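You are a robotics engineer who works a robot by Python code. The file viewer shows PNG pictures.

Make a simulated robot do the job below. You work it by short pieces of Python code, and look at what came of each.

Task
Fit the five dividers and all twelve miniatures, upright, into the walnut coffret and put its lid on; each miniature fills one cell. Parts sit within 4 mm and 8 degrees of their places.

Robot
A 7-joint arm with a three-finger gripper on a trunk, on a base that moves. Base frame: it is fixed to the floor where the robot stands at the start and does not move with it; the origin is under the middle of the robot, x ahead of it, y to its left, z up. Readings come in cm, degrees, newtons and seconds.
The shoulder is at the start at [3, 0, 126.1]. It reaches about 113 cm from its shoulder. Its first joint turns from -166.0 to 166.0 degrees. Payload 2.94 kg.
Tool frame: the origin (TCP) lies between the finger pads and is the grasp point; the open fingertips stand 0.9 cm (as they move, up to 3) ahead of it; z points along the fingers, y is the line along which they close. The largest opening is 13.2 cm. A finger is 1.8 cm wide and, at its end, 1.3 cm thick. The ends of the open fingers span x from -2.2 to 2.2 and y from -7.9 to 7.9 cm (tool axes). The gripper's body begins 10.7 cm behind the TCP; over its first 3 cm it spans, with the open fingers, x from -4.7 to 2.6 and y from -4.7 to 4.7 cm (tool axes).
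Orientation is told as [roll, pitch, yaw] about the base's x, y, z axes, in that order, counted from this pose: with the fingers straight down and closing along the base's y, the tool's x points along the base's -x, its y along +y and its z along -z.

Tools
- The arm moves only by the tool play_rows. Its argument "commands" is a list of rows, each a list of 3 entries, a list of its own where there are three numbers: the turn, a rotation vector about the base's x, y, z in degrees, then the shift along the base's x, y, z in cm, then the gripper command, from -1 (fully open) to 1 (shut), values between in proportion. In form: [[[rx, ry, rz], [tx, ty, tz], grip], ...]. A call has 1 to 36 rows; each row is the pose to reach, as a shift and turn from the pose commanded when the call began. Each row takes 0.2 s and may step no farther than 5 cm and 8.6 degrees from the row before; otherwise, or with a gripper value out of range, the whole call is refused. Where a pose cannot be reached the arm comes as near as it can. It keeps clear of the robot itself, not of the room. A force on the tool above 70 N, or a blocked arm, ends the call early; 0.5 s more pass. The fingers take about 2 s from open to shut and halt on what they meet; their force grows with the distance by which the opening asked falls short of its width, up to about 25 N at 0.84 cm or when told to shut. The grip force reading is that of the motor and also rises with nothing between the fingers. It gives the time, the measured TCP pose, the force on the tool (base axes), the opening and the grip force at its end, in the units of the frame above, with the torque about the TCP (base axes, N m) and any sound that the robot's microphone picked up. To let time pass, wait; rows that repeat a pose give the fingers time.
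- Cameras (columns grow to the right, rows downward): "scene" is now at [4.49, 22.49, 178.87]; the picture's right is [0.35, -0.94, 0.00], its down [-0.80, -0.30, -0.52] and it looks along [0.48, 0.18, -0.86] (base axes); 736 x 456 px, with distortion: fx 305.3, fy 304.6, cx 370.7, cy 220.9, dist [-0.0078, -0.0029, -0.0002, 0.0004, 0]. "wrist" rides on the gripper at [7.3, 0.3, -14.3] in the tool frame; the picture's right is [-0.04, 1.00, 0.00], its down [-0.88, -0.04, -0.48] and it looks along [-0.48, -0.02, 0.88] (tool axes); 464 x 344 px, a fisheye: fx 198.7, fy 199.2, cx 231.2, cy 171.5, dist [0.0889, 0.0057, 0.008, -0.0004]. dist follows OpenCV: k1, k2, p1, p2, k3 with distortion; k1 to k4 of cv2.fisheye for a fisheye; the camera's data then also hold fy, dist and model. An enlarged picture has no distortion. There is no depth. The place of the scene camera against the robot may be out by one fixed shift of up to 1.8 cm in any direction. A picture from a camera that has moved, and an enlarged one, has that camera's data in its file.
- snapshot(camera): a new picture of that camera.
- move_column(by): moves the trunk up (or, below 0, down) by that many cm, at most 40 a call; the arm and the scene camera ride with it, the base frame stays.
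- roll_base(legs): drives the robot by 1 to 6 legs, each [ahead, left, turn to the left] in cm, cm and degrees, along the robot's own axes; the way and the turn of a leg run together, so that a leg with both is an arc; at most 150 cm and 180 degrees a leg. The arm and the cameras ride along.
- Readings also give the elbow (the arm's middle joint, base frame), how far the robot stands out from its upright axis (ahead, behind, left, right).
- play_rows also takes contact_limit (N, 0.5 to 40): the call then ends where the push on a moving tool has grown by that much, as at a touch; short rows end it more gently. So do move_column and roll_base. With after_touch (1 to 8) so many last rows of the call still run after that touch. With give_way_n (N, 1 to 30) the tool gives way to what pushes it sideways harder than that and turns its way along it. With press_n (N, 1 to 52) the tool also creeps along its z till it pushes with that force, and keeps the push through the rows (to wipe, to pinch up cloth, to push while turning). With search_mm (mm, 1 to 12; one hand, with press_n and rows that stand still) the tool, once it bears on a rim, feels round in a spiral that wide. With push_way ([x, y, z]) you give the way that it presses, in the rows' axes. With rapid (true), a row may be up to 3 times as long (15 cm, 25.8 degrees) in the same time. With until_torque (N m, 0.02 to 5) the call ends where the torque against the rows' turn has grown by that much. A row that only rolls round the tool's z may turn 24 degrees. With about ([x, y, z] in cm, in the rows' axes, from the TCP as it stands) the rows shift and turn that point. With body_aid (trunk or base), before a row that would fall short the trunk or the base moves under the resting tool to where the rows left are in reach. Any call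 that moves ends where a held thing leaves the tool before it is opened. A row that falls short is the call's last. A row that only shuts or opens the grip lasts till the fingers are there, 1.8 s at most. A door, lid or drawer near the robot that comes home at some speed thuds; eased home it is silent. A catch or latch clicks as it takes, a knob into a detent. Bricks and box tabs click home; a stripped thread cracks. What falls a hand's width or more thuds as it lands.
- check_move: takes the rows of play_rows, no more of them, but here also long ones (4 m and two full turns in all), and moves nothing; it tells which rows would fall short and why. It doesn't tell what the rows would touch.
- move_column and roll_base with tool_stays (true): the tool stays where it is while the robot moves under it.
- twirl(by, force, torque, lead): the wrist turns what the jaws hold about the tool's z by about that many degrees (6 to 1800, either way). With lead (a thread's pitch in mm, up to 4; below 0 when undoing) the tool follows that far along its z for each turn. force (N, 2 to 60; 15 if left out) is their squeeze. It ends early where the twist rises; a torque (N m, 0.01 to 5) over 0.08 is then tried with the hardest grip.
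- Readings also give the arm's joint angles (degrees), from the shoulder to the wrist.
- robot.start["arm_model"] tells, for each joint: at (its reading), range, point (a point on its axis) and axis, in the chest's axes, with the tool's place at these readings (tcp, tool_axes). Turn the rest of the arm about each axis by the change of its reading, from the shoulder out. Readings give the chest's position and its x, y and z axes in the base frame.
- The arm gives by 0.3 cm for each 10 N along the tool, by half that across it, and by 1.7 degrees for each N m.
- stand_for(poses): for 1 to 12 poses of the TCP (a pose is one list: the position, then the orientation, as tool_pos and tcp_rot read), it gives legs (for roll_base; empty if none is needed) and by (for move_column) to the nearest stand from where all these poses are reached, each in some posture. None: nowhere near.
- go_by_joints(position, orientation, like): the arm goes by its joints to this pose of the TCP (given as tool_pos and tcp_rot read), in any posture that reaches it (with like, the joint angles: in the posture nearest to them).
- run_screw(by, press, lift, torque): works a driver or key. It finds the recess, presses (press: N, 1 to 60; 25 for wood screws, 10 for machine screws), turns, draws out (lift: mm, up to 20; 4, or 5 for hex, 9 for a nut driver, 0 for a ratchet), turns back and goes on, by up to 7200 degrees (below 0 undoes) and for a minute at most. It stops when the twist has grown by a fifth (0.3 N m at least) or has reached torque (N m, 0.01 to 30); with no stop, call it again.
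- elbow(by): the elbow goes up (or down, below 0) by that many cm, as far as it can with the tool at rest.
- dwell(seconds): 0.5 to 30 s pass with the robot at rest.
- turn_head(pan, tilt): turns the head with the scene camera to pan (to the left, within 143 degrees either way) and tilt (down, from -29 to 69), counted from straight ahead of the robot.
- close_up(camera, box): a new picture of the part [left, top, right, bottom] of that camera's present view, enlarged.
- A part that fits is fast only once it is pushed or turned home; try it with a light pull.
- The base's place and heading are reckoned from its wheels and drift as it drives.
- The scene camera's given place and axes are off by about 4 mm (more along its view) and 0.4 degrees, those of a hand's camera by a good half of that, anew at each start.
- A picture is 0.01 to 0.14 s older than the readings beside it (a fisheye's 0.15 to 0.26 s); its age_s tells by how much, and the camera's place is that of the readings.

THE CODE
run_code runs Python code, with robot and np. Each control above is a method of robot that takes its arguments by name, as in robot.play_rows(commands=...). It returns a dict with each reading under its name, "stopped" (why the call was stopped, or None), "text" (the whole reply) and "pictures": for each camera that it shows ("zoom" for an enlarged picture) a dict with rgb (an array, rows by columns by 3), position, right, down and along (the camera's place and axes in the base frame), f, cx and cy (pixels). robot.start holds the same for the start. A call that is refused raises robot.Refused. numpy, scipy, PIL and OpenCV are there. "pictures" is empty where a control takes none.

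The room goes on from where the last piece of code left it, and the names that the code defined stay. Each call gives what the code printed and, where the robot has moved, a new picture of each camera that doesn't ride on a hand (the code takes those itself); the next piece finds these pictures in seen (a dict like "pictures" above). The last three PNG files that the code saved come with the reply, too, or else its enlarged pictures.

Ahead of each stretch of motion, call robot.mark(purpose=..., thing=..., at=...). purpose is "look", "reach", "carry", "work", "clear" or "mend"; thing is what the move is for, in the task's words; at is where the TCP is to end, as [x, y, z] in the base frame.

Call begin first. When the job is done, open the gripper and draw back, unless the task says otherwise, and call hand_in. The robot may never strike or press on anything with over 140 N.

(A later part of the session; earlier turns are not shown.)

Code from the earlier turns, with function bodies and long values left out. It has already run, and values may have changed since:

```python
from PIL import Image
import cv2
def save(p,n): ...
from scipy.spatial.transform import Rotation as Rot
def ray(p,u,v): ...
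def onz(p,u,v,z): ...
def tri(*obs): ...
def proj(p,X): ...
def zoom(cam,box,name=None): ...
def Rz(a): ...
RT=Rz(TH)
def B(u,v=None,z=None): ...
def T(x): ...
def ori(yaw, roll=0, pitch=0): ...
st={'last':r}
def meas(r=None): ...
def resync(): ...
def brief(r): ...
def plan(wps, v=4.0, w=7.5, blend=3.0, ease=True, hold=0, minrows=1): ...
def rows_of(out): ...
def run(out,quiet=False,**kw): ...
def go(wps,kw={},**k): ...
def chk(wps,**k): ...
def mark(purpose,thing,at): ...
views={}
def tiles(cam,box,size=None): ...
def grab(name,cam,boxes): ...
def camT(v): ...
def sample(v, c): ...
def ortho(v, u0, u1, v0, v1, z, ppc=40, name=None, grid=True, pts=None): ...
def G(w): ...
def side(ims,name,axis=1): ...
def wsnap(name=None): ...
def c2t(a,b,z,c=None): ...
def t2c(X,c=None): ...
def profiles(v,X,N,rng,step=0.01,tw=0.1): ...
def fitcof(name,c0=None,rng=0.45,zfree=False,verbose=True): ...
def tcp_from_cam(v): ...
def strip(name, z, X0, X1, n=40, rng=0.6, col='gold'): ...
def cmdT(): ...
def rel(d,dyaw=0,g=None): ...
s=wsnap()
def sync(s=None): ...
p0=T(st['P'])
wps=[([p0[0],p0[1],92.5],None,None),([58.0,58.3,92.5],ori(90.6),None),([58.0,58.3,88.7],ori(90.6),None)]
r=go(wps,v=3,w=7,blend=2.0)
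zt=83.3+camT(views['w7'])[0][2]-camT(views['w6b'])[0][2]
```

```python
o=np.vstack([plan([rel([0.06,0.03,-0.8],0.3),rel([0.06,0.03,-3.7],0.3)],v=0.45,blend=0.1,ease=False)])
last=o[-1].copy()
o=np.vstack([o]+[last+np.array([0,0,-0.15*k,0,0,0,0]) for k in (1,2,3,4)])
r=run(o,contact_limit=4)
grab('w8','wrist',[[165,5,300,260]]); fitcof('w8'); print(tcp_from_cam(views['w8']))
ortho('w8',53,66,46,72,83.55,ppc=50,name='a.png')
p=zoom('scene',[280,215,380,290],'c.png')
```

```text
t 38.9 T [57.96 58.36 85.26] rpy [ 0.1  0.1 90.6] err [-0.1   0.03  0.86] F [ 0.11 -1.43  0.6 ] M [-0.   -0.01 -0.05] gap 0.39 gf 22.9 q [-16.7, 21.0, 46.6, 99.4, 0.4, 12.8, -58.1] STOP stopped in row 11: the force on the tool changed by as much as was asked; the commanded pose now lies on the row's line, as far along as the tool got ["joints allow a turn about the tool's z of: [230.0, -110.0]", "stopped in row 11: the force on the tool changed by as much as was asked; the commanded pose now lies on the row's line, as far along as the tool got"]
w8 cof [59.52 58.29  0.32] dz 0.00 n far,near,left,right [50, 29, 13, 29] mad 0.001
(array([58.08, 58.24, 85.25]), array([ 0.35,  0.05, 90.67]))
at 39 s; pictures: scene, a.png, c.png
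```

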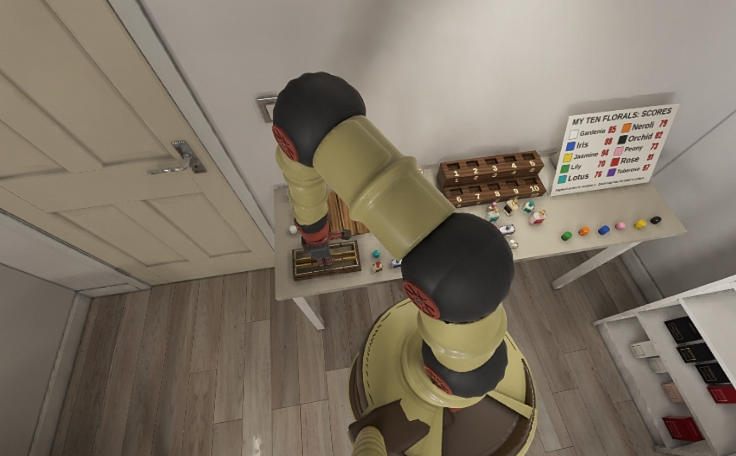

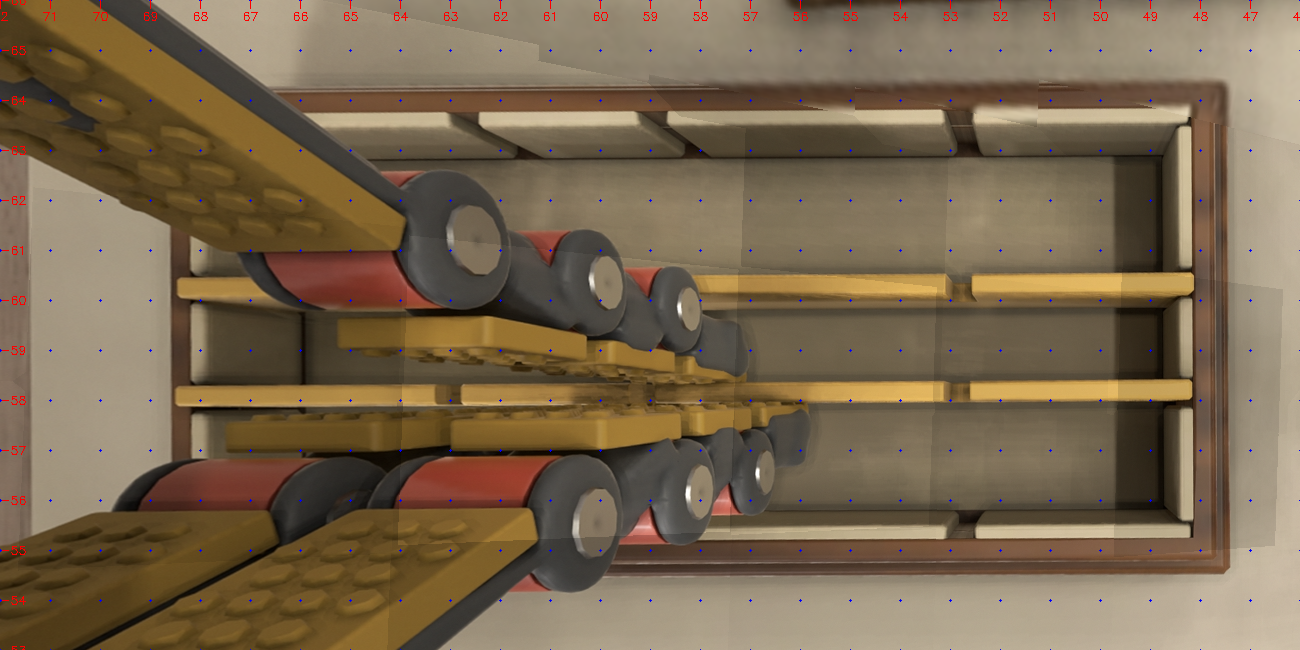

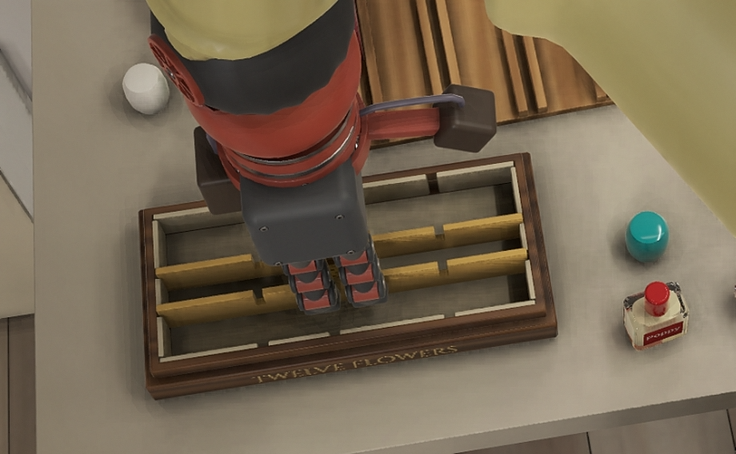

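```python
side([ortho(n,67,89,40,44.5,84.8,ppc=40) for n in ['w1','w2','w6']]+[ortho(n,67,89,54,58.5,84.8,ppc=40) for n in ['w1','w2','w3']],'a.png')
def vplane(v,p0,ang,s0,s1,z0,z1,ppc=50,name=None):
    v=views[v] if isinstance(v,str) else v
    ss=s0+np.arange(int((s1-s0)*ppc))/ppc; zs=z1-np.arange(int((z1-z0)*ppc))/ppc; t=np.radians(ang)
    X=np.stack(np.broadcast_arrays((p0[0]+ss*np.cos(t))[None,:],(p0[1]+ss*np.sin(t))[None,:],zs[:,None]),-1)
    o,M=camT(v); img=sample(v,(X-o)@M).copy()
    for a in range(int(np.ceil(z0)),int(z1)+1):
        y=int(round((z1-a)*ppc)); cv2.putText(img,str(a),(2,y+4),0,0.4,(255,0,0),1)
        for b in range(int(np.ceil(s0)),int(s1)+1): cv2.circle(img,(int(round((b-s0)*ppc)),y),1,(0,0,255),-1)
    for b in range(int(np.ceil(s0)),int(s1)+1): cv2.putText(img,str(b),(int(round((b-s0)*ppc))-5,12),0,0.4,(255,0,0),1)
    if name: Image.fromarray(img).save(name)
    return img
side([vplane(n,(78,42.65),2.7,-11,11,80,86) for n in ['w1','w2','w6']],'b.png',0)
side([vplane(n,(78,56.25),2.7,-11,11,80,86) for n in ['w2','w3','w6']],'c.png',0);
```

```text
at 39 s; pictures: a.png, b.png, c.png
```

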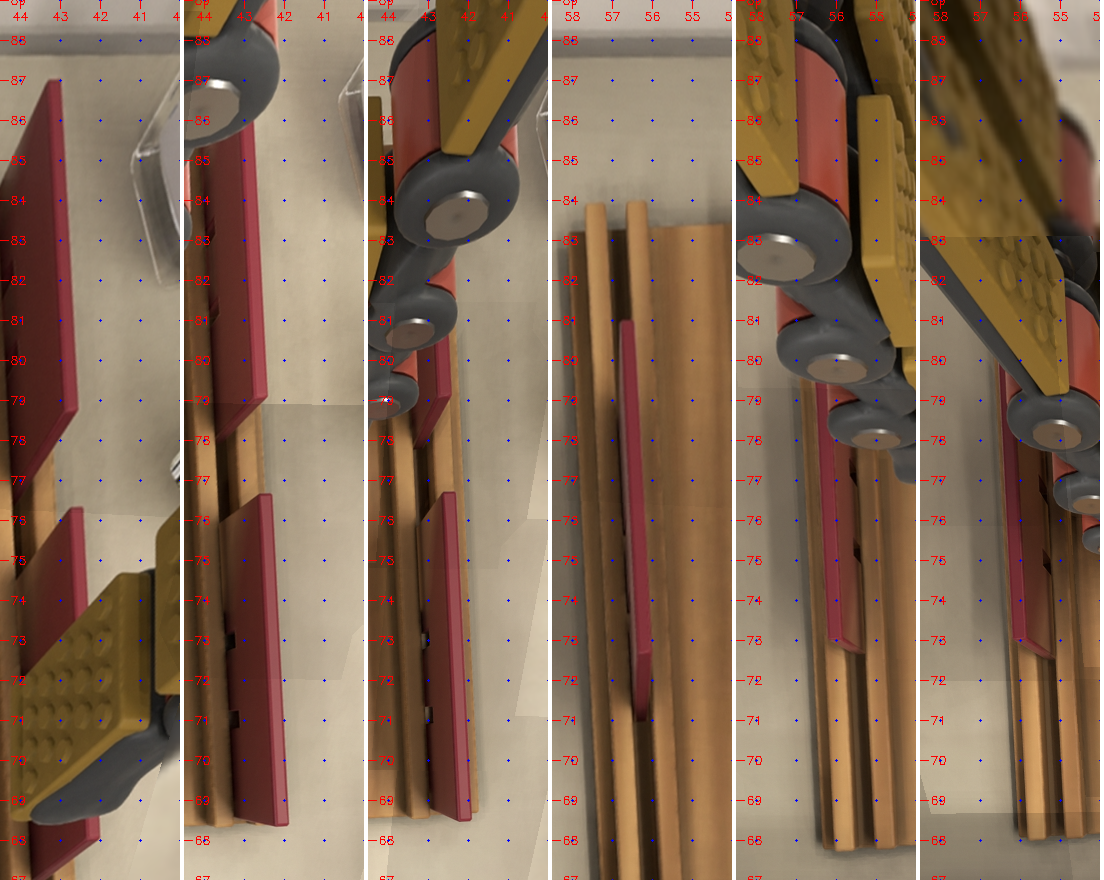

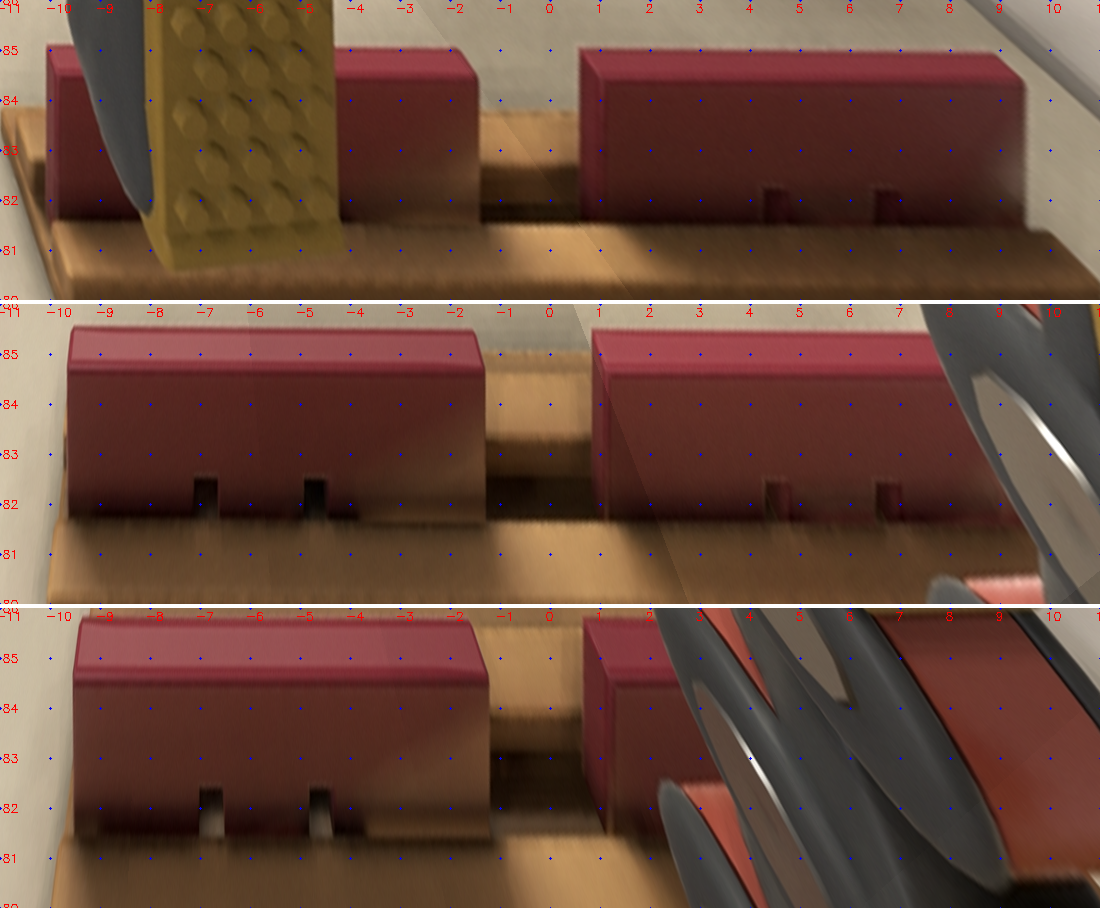

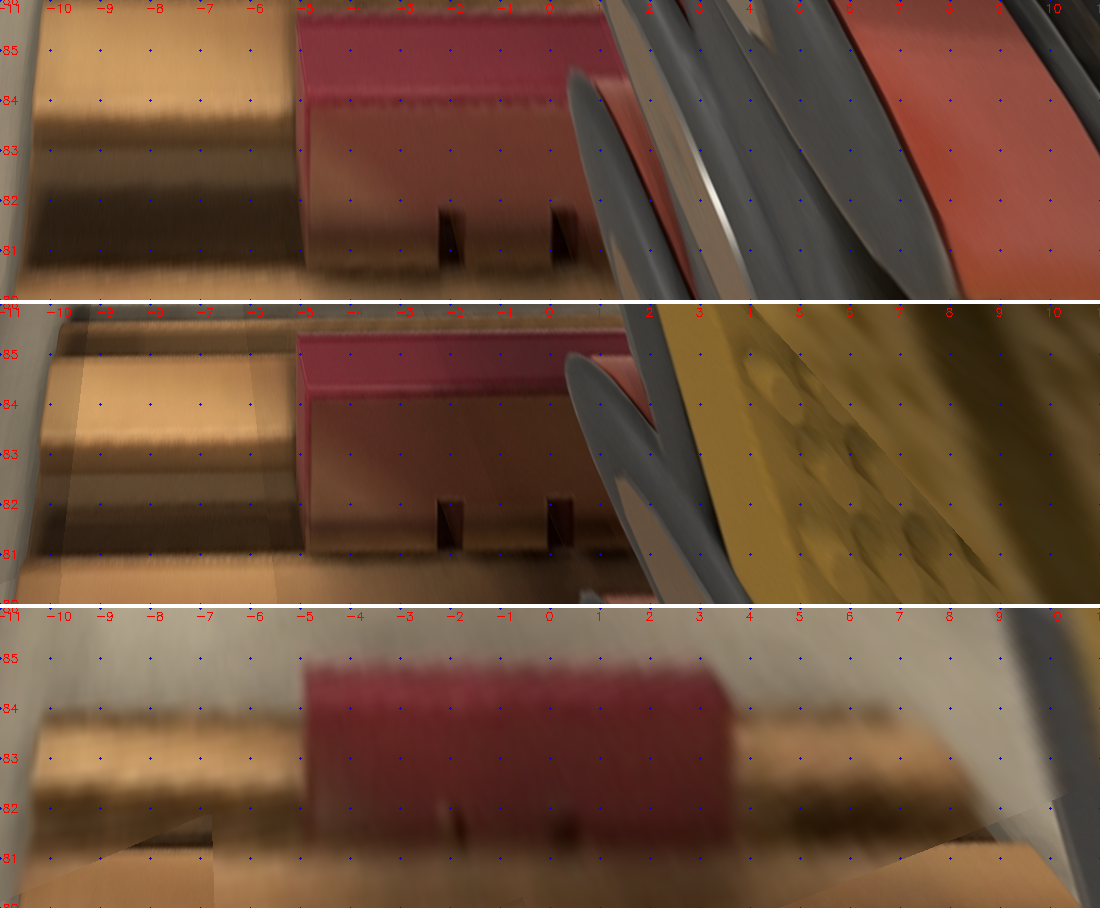

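```python
print(sync(views['w8']['full']))
mark('clear','second long divider',[58.0,58.3,90])
r=go([rel([0,0,0],0,G(1.05))])
p0=T(st['P'])
mark('reach','first short divider',[72.63,42.25,89])
r=go([([p0[0],p0[1],91.5],None,None),([72.63,42.25,91.5],ori(2.7),G(1.8)),([72.63,42.25,89],ori(2.7),None)],v=3.5,w=8,blend=2.5)
grab('w9','wrist',[[165,40,300,240],[40,95,170,230]]); print(tcp_from_cam(views['w9']))
ortho('w9',64,92,22,48,84.5,ppc=40,name='a.png')
p=zoom('scene',[280,215,380,290],'c.png')
```

```text
(array([58.04, 58.28, 85.25]), array([ 0.27,  0.07, 90.65]))
t 40.0 T [57.84 58.35 85.19] rpy [ 0.1  0.1 90.6] err [-0.2   0.07 -0.06] F [ 1.1  -0.19  0.2 ] M [-0.01  0.03 -0.01] gap 1.08 gf 0.0 q [-16.7, 21.0, 46.7, 99.5, 0.3, 12.8, -58.0]   ['mean force: [-0.03, -0.09, 0.34]', "joints allow a turn about the tool's z of: [230.0, -110.0]"]
t 43.7 T [72.62 42.14 88.93] rpy [-0.3 -0.2  2.6] err [-0.01 -0.11 -0.07] F [ 0.36  0.4  -0.3 ] M [-0.   -0.01 -0.02] gap 1.78 gf 0.1 q [7.6, 24.2, 40.5, 91.7, -0.8, 23.1, 6.8]   ["joints allow a turn about the tool's z of: [160.0, -170.0]"]
(array([72.57, 42.11, 88.99]), array([-0.27, -0.19,  2.71]))
at 44 s; pictures: scene, a.png, c.png
```

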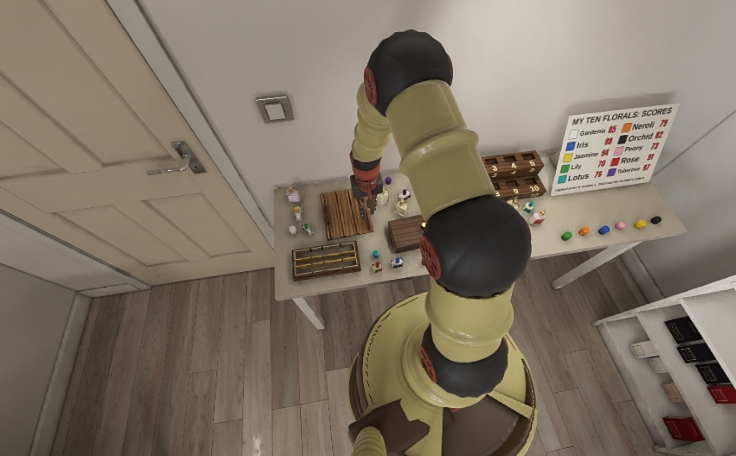

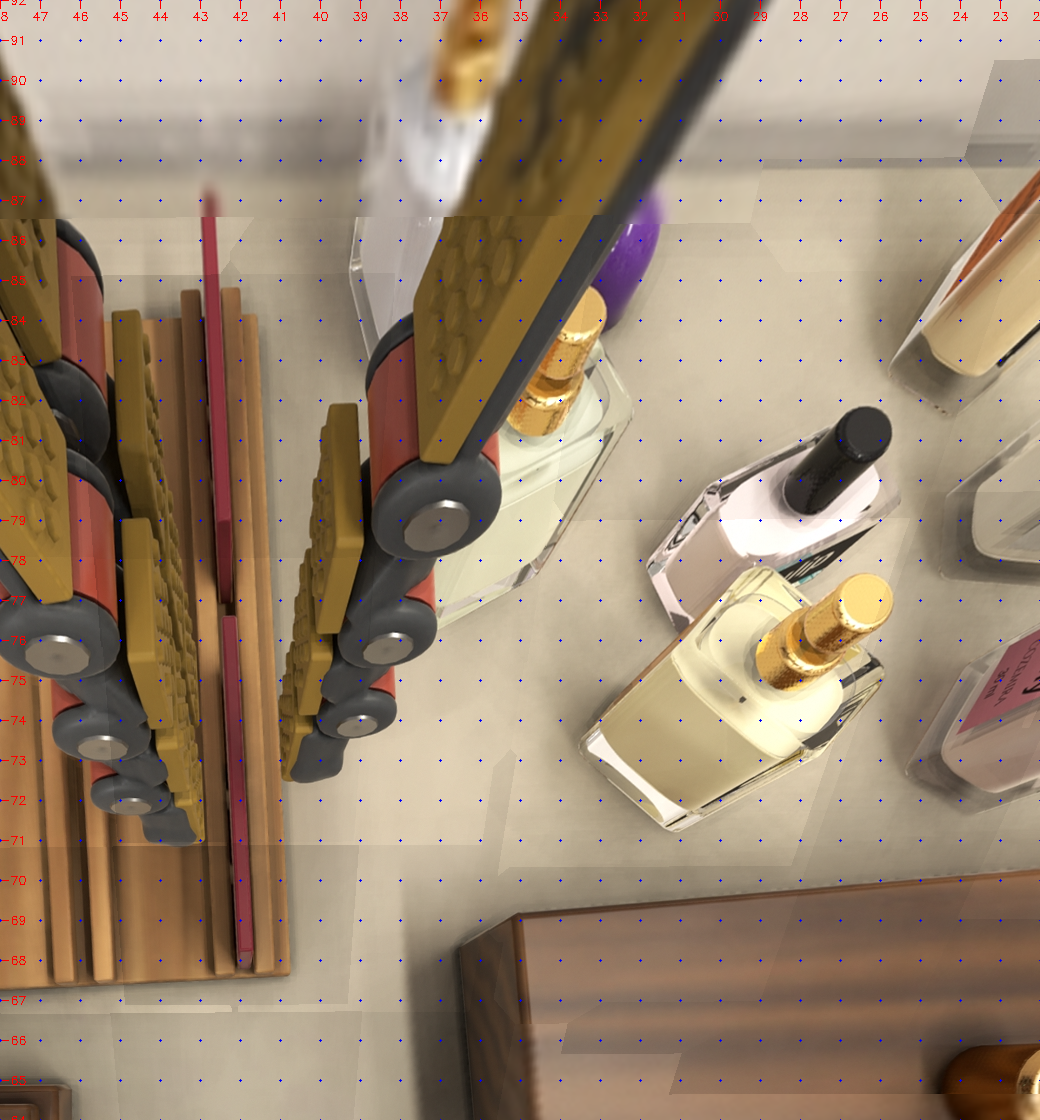

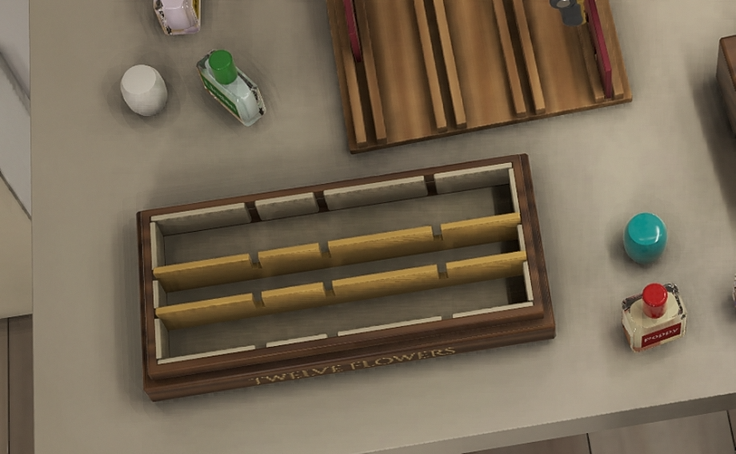

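```python
r=go([rel([-0.12,0.05,-0.8],-0.1),rel([-0.12,0.05,-2.84],-0.1)],v=1.6,blend=0.3,kw=dict(contact_limit=8))
assert not r['stopped']
r=go([rel([0,0,0],0,1.0)])
grab('w9b','wrist',[[190,60,270,200]]); print(tcp_from_cam(views['w9b']))
assert 0.2<r['finger_gap']<0.6
p0=T(st['P'])
mark('carry','first short divider',[59.5,52.85,86.6])
wps=[([p0[0],p0[1],91.8],None,None),([59.5,52.9,91.8],ori(0.35),None),([59.5,52.9,90],ori(0.35),None)]
r=go(wps,v=3,w=7,blend=1.8)
grab('w10','wrist',[[160,50,370,200]]); fitcof('w10'); print(tcp_from_cam(views['w10']))
zt=84.5+camT(views['w10'])[0][2]-camT(views['w9b'])[0][2]; print(zt)
side([ortho('w10',53,66,46,62,83.3,ppc=50),ortho('w10',53,66,50,56,zt,ppc=50)],'a.png',1)
p=zoom('scene',[280,215,380,290],'c.png')
```

```text
t 45.3 T [72.41 42.24 86.14] rpy [-0.5 -0.1  2.6] err [-0.1  -0.06 -0.02] F [-0.4   0.36  0.5 ] M [-0.01 -0.03  0.05] gap 1.78 gf 0.1 q [7.5, 26.9, 41.6, 90.3, -0.9, 20.8, 7.0]   ["joints allow a turn about the tool's z of: [160.0, -180.0]"]
t 46.2 T [72.47 42.26 86.11] rpy [-0.5 -0.1  2.6] err [-0.04 -0.04 -0.05] F [-0.13  0.8   0.1 ] M [-0.01 -0.01 -0.01] gap 0.41 gf 23.2 q [7.4, 27.1, 41.5, 90.1, -0.9, 21.0, 7.0]   ['mean force: [-0.52, 0.01, 0.06]', "joints allow a turn about the tool's z of: [160.0, -180.0]"]
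(array([72.43, 42.15, 86.18]), array([-0.25, -0.07,  2.72]))
t 48.7 T [59.55 52.89 89.82] rpy [-0.1 -0.1  0.4] err [ 0.05 -0.01 -0.18] F [ 0.18  0.79 -0.3 ] M [-0.02 -0.02  0.01] gap 0.41 gf 23.1 q [-9.4, 14.1, 45.6, 104.3, -0.4, 15.6, 25.6]   ["joints allow a turn about the tool's z of: [140.0, -200.0]"]
w10 cof [59.44 58.28  0.29] dz 0.00 n far,near,left,right [31, 56, 29, 29] mad 0.011
(array([59.72, 52.86, 89.9 ]), array([ 0.03, -0.09,  0.5 ]))
88.22
at 49 s; pictures: scene, a.png, c.png
```

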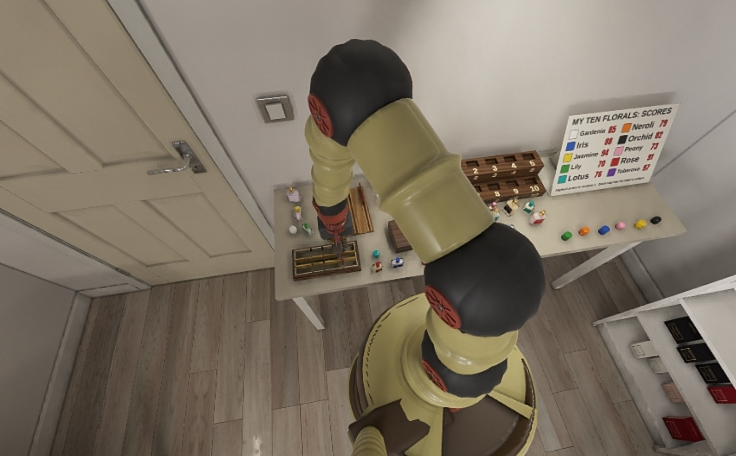

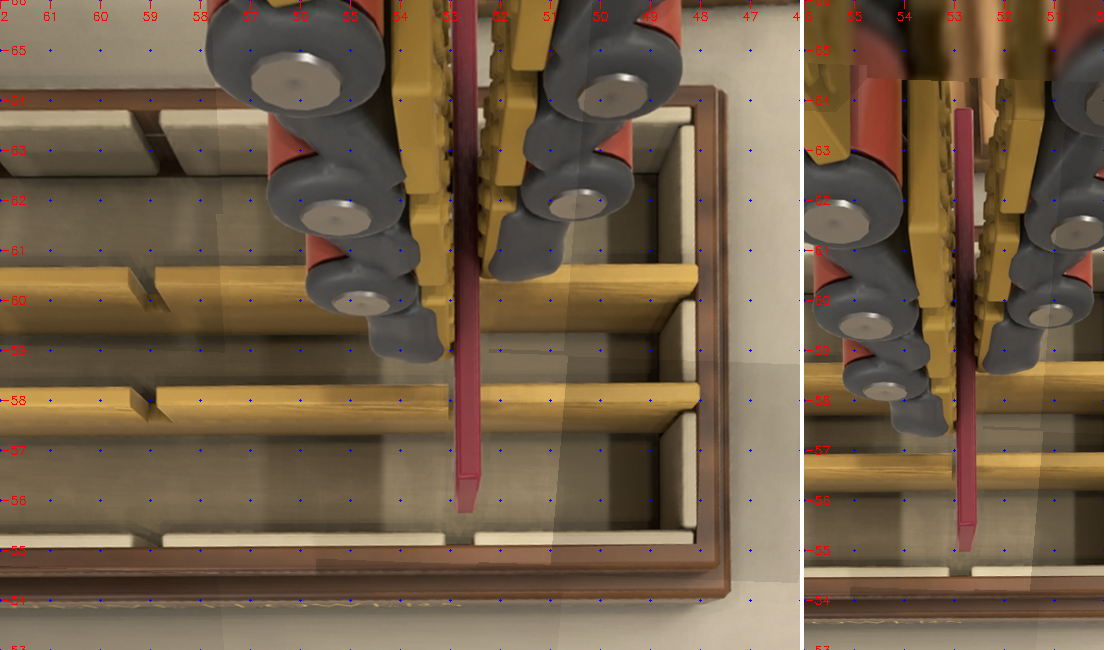

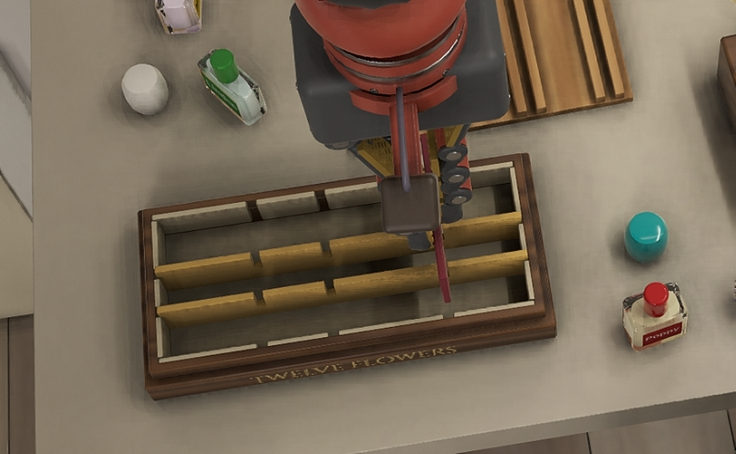

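```python
def insert(du,dv,dyaw,first,depth,lim=4,v=0.45,extra=0.4):
    o=plan([rel([du,dv,-first],dyaw),rel([du,dv,-(depth-0.2)],dyaw)],v=v,blend=0.1,ease=False)
    last=o[-1].copy()
    o=np.vstack([o]+[last+np.array([0,0,-0.15*k,0,0,0,0]) for k in range(1,int(round((0.2+extra)/0.15))+1)])
    return run(o,contact_limit=lim)
r=insert(-0.21,0.05,-0.15,0.35,3.27)
grab('w11','wrist',[[160,50,370,200]]); fitcof('w11'); print(tcp_from_cam(views['w11']))
zt=84.5+camT(views['w11'])[0][2]-camT(views['w9b'])[0][2]; print(zt)
side([ortho('w11',53,66,46,62,83.3,ppc=50),ortho('w11',53,66,50,56,zt,ppc=50)],'a.png',1)
p=zoom('scene',[280,215,380,290],'c.png')
```

```text
t 50.2 T [59.13 53.18 88.64] rpy [-0.4 -0.2 -0.1] err [-0.16  0.23  2.31] F [ 0.11  0.6  -0.1 ] M [-0.02  0.01  0.  ] gap 0.41 gf 23.3 q [-10.0, 15.3, 46.4, 103.8, -1.0, 14.3, 27.2] STOP stopped in row 5: the force on the tool changed by as much as was asked; the commanded pose now lies on the row's line, as far along as the tool got ["joints allow a turn about the tool's z of: [140.0, -200.0]", "stopped in row 5: the force on the tool changed by as much as was asked; the commanded pose now lies on the row's line, as far along as the tool got"]
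w11 cof [59.43 58.31  0.35] dz 0.00 n far,near,left,right [30, 55, 29, 29] mad 0.019
(array([59.24, 53.19, 88.55]), array([-0.15, -0.13,  0.07]))
86.86000000000001
at 50 s; pictures: scene, a.png, c.png
```

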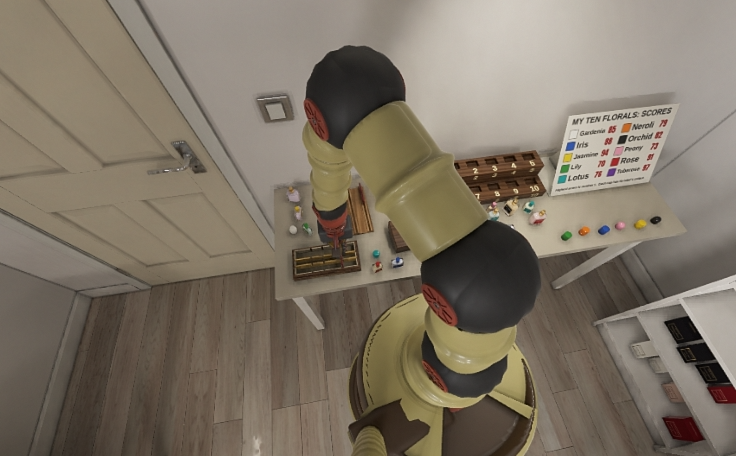

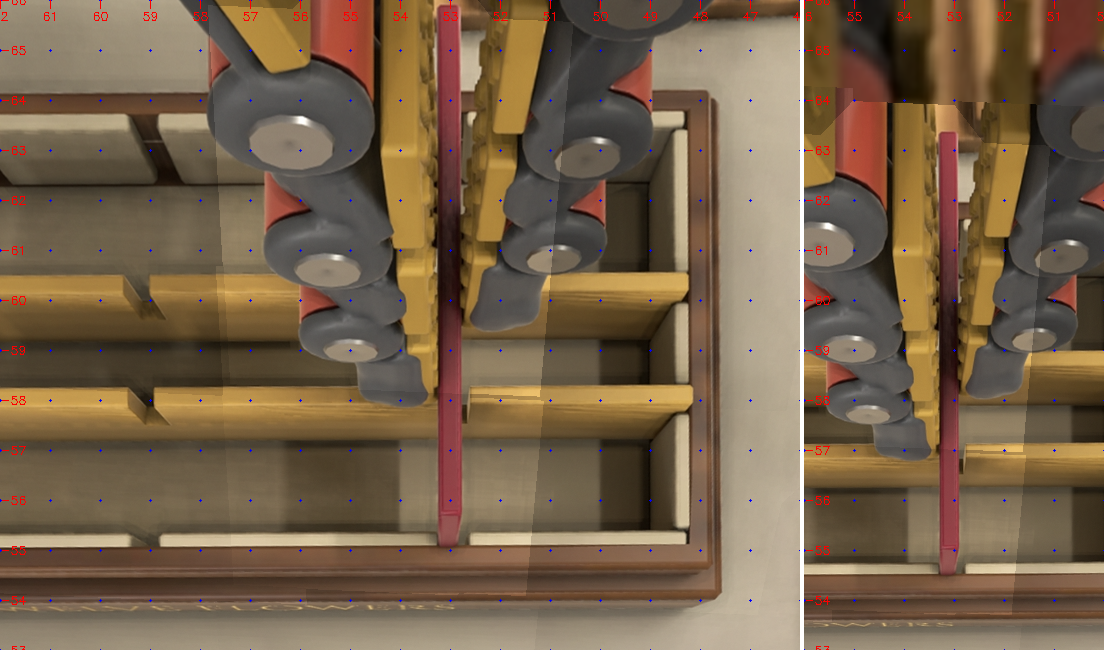

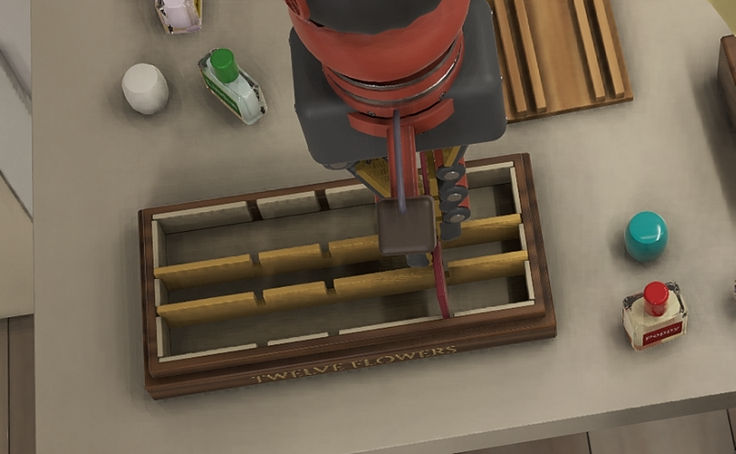

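```python
mark('mend','first short divider',[59.47,52.93,88.7])
r=go([rel([0.22,-0.25,0.15],0.25)],v=0.3,hold=1)
grab('w12','wrist',[[160,50,370,200]]); fitcof('w12'); print(tcp_from_cam(views['w12']))
zt=84.5+camT(views['w12'])[0][2]-camT(views['w9b'])[0][2]; print(zt)
side([ortho('w12',53,66,46,62,83.3,ppc=50),ortho('w12',53,66,50,56,zt,ppc=50)],'a.png',1)
```

```text
t 51.0 T [59.19 52.79 88.87] rpy [-0.2  0.   0.4] err [-0.16 -0.14  0.08] F [-0.67 -0.07  0.6 ] M [-0.01  0.   -0.01] gap 0.41 gf 23.1 q [-9.5, 15.1, 46.2, 103.9, -1.0, 14.7, 26.2]   ["joints allow a turn about the tool's z of: [140.0, -200.0]"]
w12 cof [59.49 58.23  0.19] dz 0.00 n far,near,left,right [30, 56, 29, 29] mad 0.000
(array([59.38, 52.76, 88.84]), array([-0.21,  0.01,  0.48]))
87.17000000000002
at 51 s; pictures: scene, a.png
```

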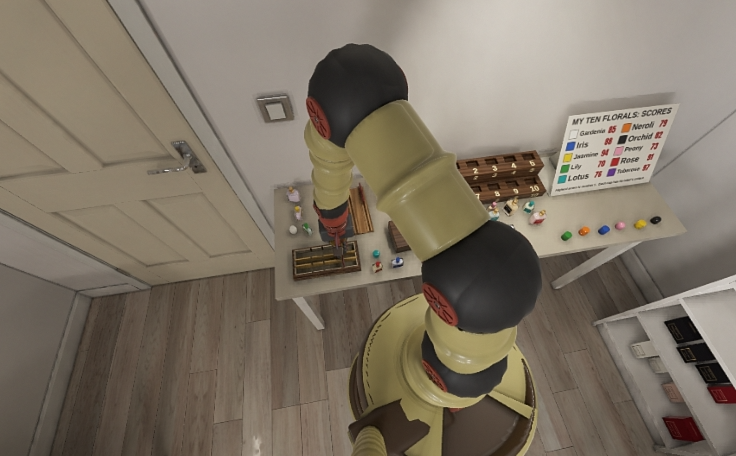

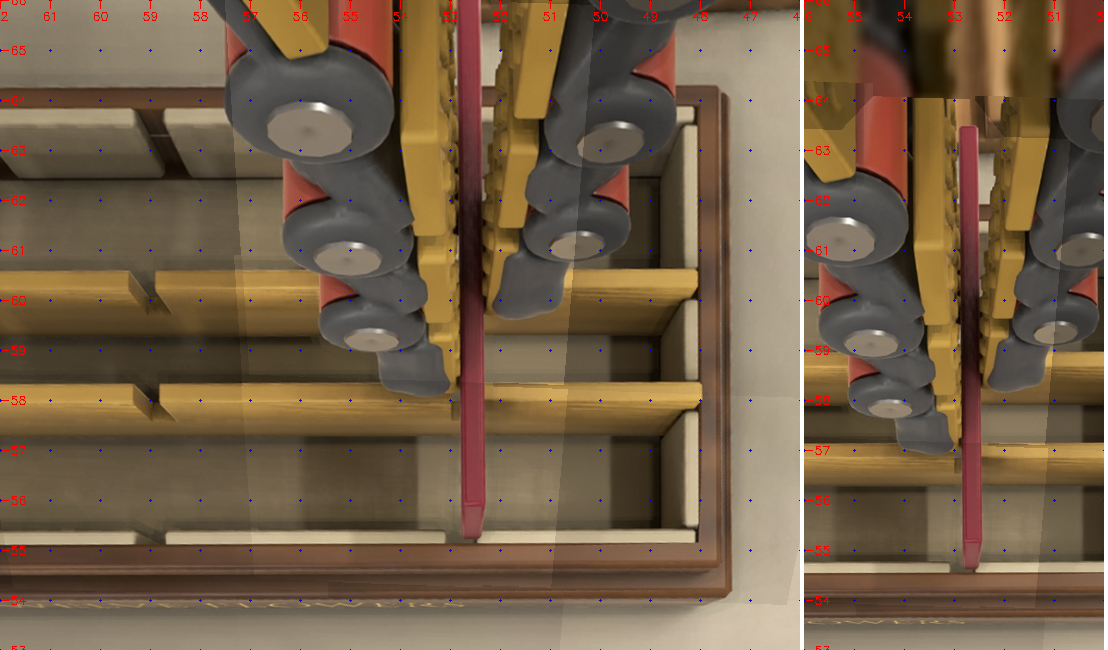

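```python
def chk_short(n,ref,v0,z0=84.5):
    grab(n,'wrist',[[160,50,370,200]]); fitcof(n); print(tcp_from_cam(views[n]))
    zt=z0+camT(views[n])[0][2]-camT(views[ref])[0][2]; print(zt)
    side([ortho(n,53,66,v0-5,v0+5,83.3,ppc=60),ortho(n,53,66,v0-3,v0+3,zt,ppc=60)],'a.png',1)
r=go([rel([0.16,0.1,0.0],-0.2)],v=0.3,hold=1)
chk_short('w13','w9b',53)
```

```text
t 51.9 T [59.4  52.82 88.82] rpy [-0.2  0.1  0.3] err [-0.11 -0.22  0.03] F [-1.72  0.53 -0.4 ] M [0.03 0.08 0.  ] gap 0.41 gf 23.0 q [-9.5, 15.4, 46.1, 103.5, -0.8, 14.9, 26.0]   ["joints allow a turn about the tool's z of: [140.0, -200.0]"]
w13 cof [59.37 58.26  0.36] dz 0.00 n far,near,left,right [31, 56, 29, 29] mad 0.020
(array([59.44, 52.79, 88.71]), array([-0.27,  0.08,  0.47]))
87.05000000000001
at 52 s; pictures: scene, a.png
```

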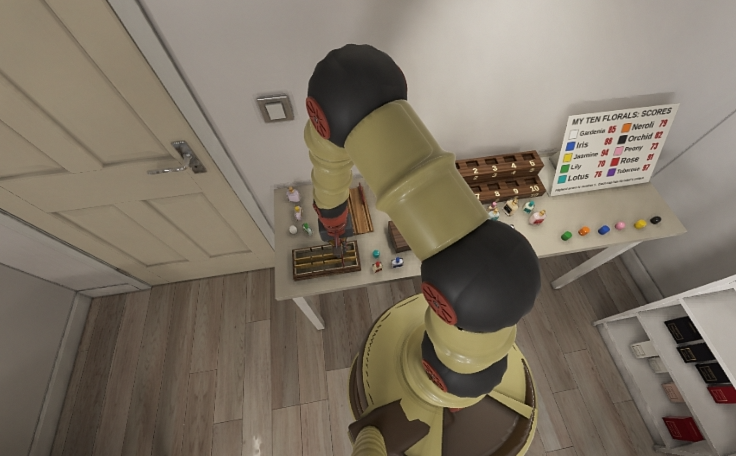

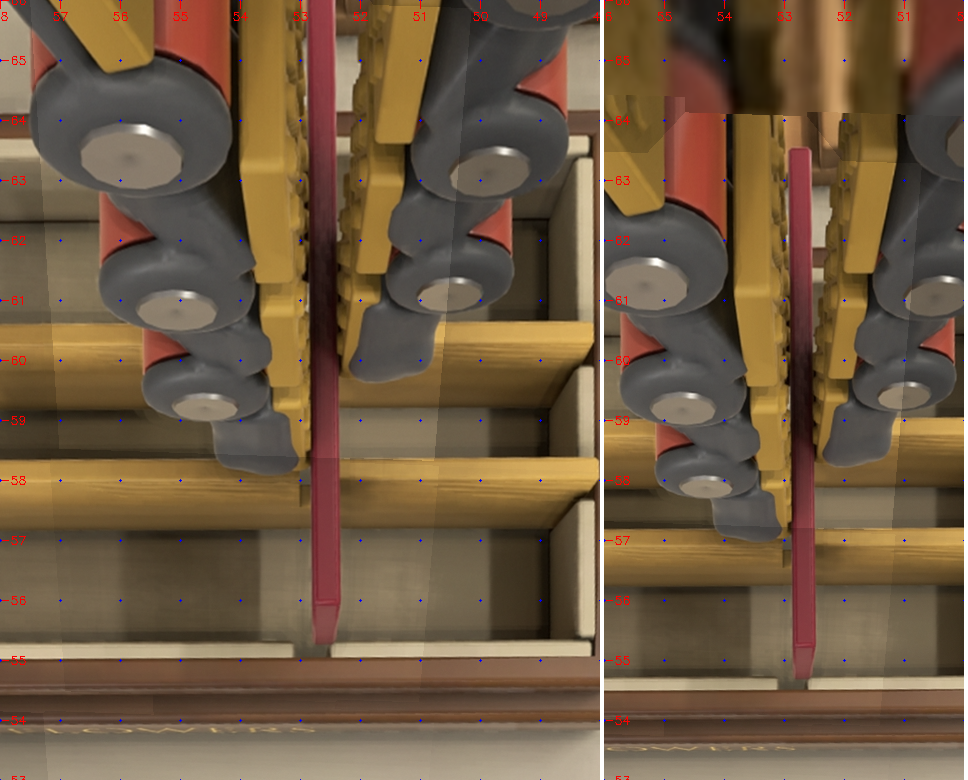

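```python
mark('carry','first short divider',[59.45,52.9,86.6])
o=plan([rel([-0.02,0.12,0],0)],ease=False,hold=1)
last=o[-1].copy()
o=np.vstack([o]+[last+np.array([0,0,-d,0,0,0,0]) for d in (0.2,0.4,0.7,1.1,1.5,1.85,2.05,2.2,2.35,2.5)])
r=run(o,contact_limit=5)
chk_short('w14','w9b',53)
p=zoom('scene',[280,215,380,290],'c.png')
```

```text
t 53.4 T [59.53 53.09 88.69] rpy [-0.4 -0.3  0.4] err [ 0.04 -0.06  2.4 ] F [-0.48 -0.14 -1.5 ] M [ 0.03 -0.01 -0.02] gap 0.41 gf 22.9 q [-9.8, 15.4, 46.3, 103.5, -1.7, 14.4, 27.2] STOP stopped in row 5: the force on the tool changed by as much as was asked; the commanded pose now lies on the row's line, as far along as the tool got ["joints allow a turn about the tool's z of: [140.0, -200.0]", "stopped in row 5: the force on the tool changed by as much as was asked; the commanded pose now lies on the row's line, as far along as the tool got"]
w14 cof [59.41 58.41  0.55] dz 0.00 n far,near,left,right [29, 56, 29, 29] mad 0.001
(array([59.5 , 53.13, 88.74]), array([-0.29, -0.35,  0.48]))
87.01999999999998
at 53 s; pictures: scene, a.png, c.png
```

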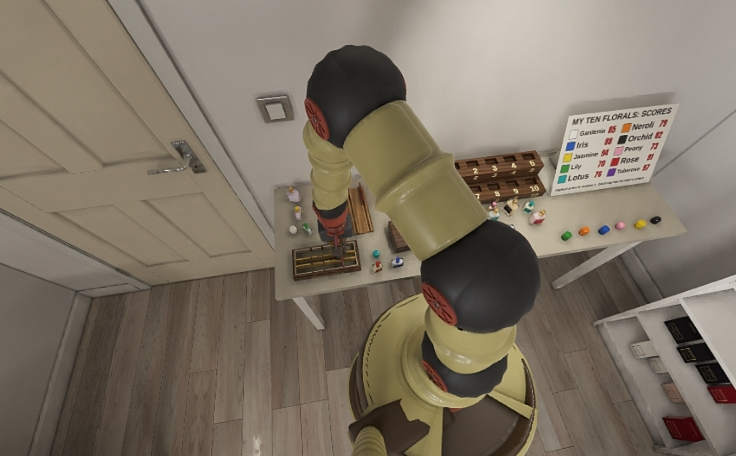

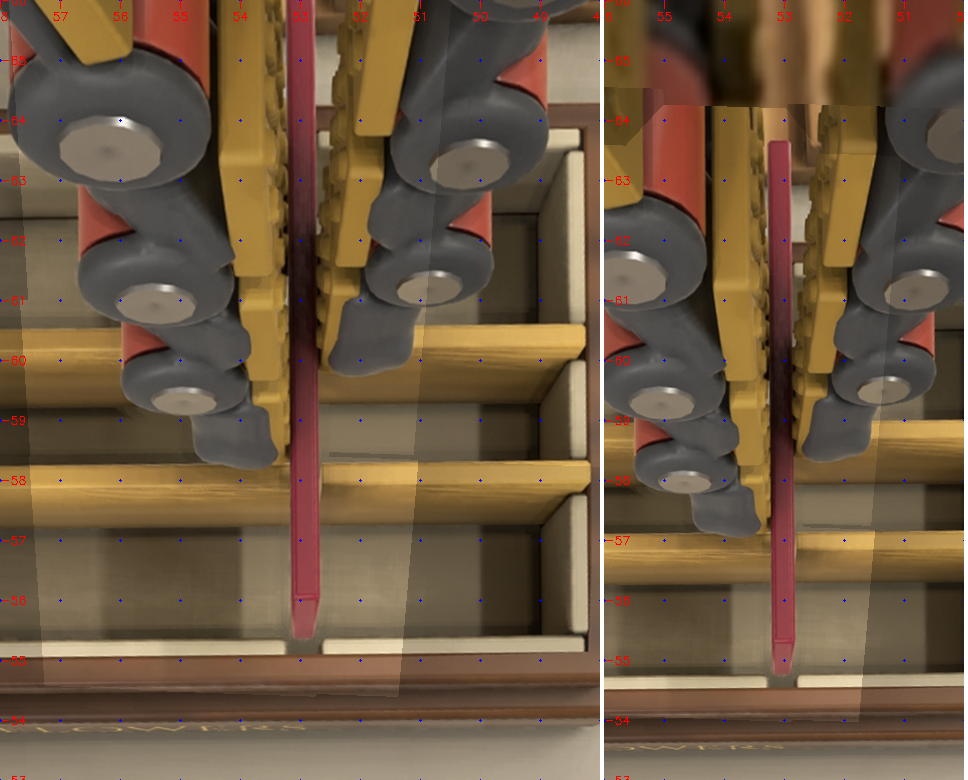

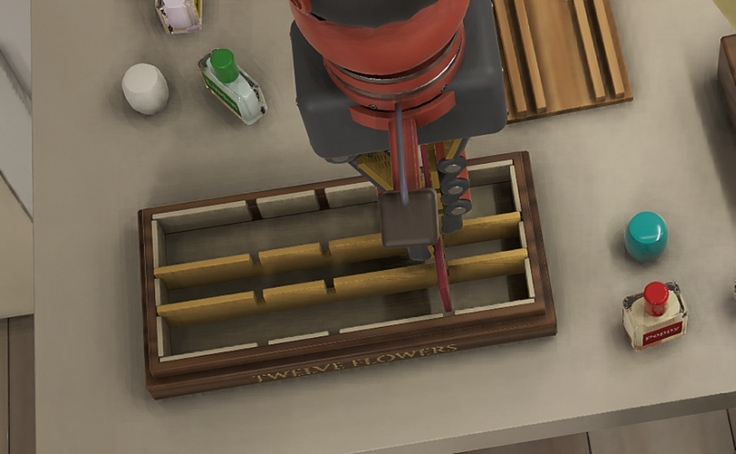

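```python
last=plan([rel([0,0,0],0)],ease=False)[-1]
o=np.vstack([last+np.array([0,0,-d,0,0,0,0]) for d in (0.2,0.4,0.7,1.1,1.5,1.85,2.1,2.3,2.45,2.6,2.75)])
r=run(o,contact_limit=6)
chk_short('w15','w9b',53)
p=zoom('scene',[280,215,380,290],'c.png')
```

```text
t 54.3 T [59.58 53.09 88.72] rpy [-0.4 -0.3  0.4] err [0.04 0.   2.78] F [-0.69 -0.71  1.1 ] M [-0.02 -0.02  0.03] gap 0.41 gf 23.3 q [-9.8, 15.4, 46.3, 103.5, -1.8, 14.5, 27.3] STOP stopped in row 2: the force on the tool changed by as much as was asked; the commanded pose now lies on the row's line, as far along as the tool got ["joints allow a turn about the tool's z of: [140.0, -200.0]", "stopped in row 2: the force on the tool changed by as much as was asked; the commanded pose now lies on the row's line, as far along as the tool got"]
w15 cof [59.44 58.45  0.53] dz 0.00 n far,near,left,right [30, 56, 29, 29] mad 0.000
(array([59.54, 53.13, 88.77]), array([-0.3 , -0.34,  0.47]))
87.05000000000001
at 54 s; pictures: scene, a.png, c.png
```

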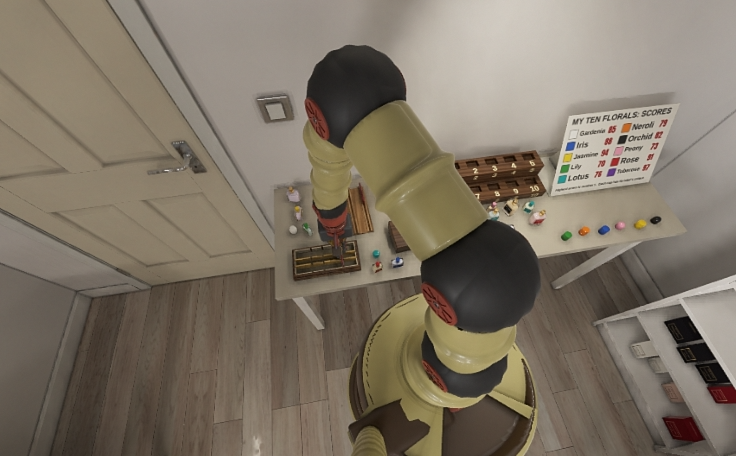

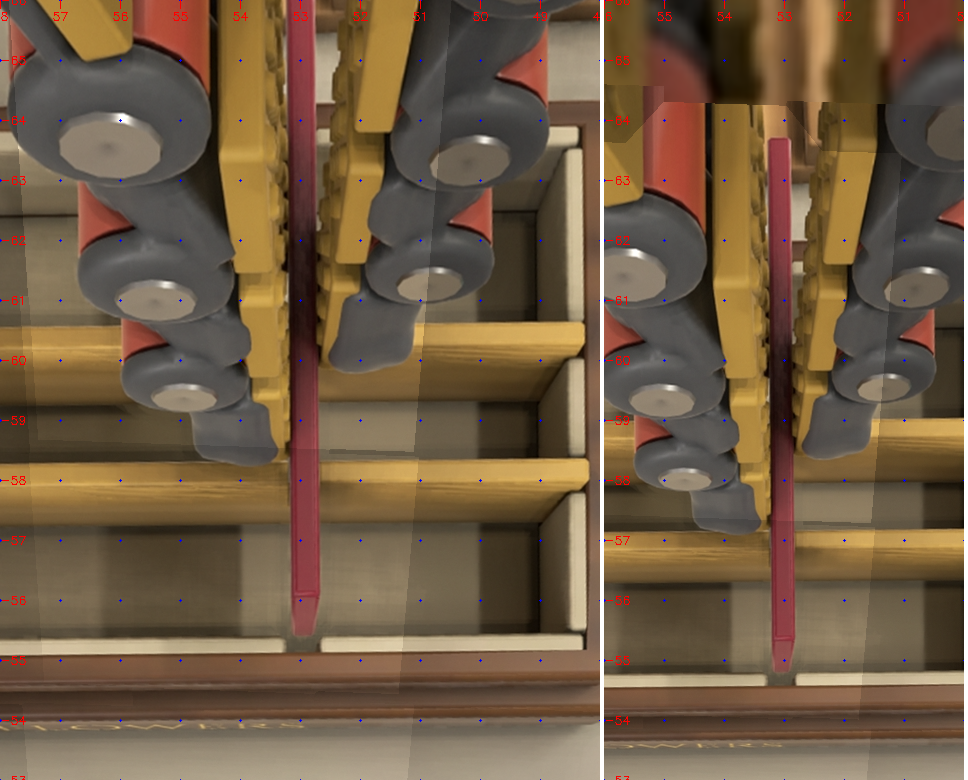

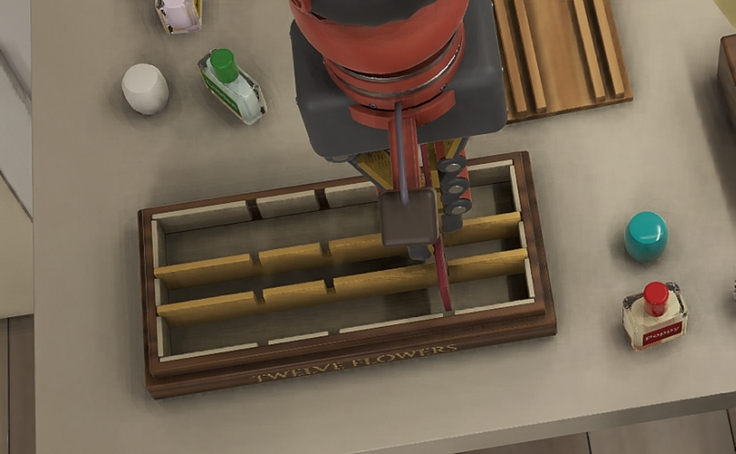

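```python
mark('mend','first short divider',[59.4,53.05,88.8])
r=go([rel([-0.14,0.0,0.08],0)],v=0.3,hold=1)
chk_short('w16','w9b',53)
```

```text
t 55.0 T [59.29 52.93 88.67] rpy [-0.4 -0.3  0.4] err [-0.14 -0.16 -0.13] F [-0.66  0.24  0.5 ] M [-0.01  0.01  0.02] gap 0.41 gf 23.1 q [-9.9, 15.2, 46.4, 103.8, -1.8, 14.4, 27.4]   ["joints allow a turn about the tool's z of: [140.0, -200.0]"]
w16 cof [59.52 58.35  0.49] dz 0.00 n far,near,left,right [30, 56, 29, 29] mad 0.001
(array([59.44, 53.  , 88.7 ]), array([-0.27, -0.26,  0.41]))
87.0
at 55 s; pictures: scene, a.png
```

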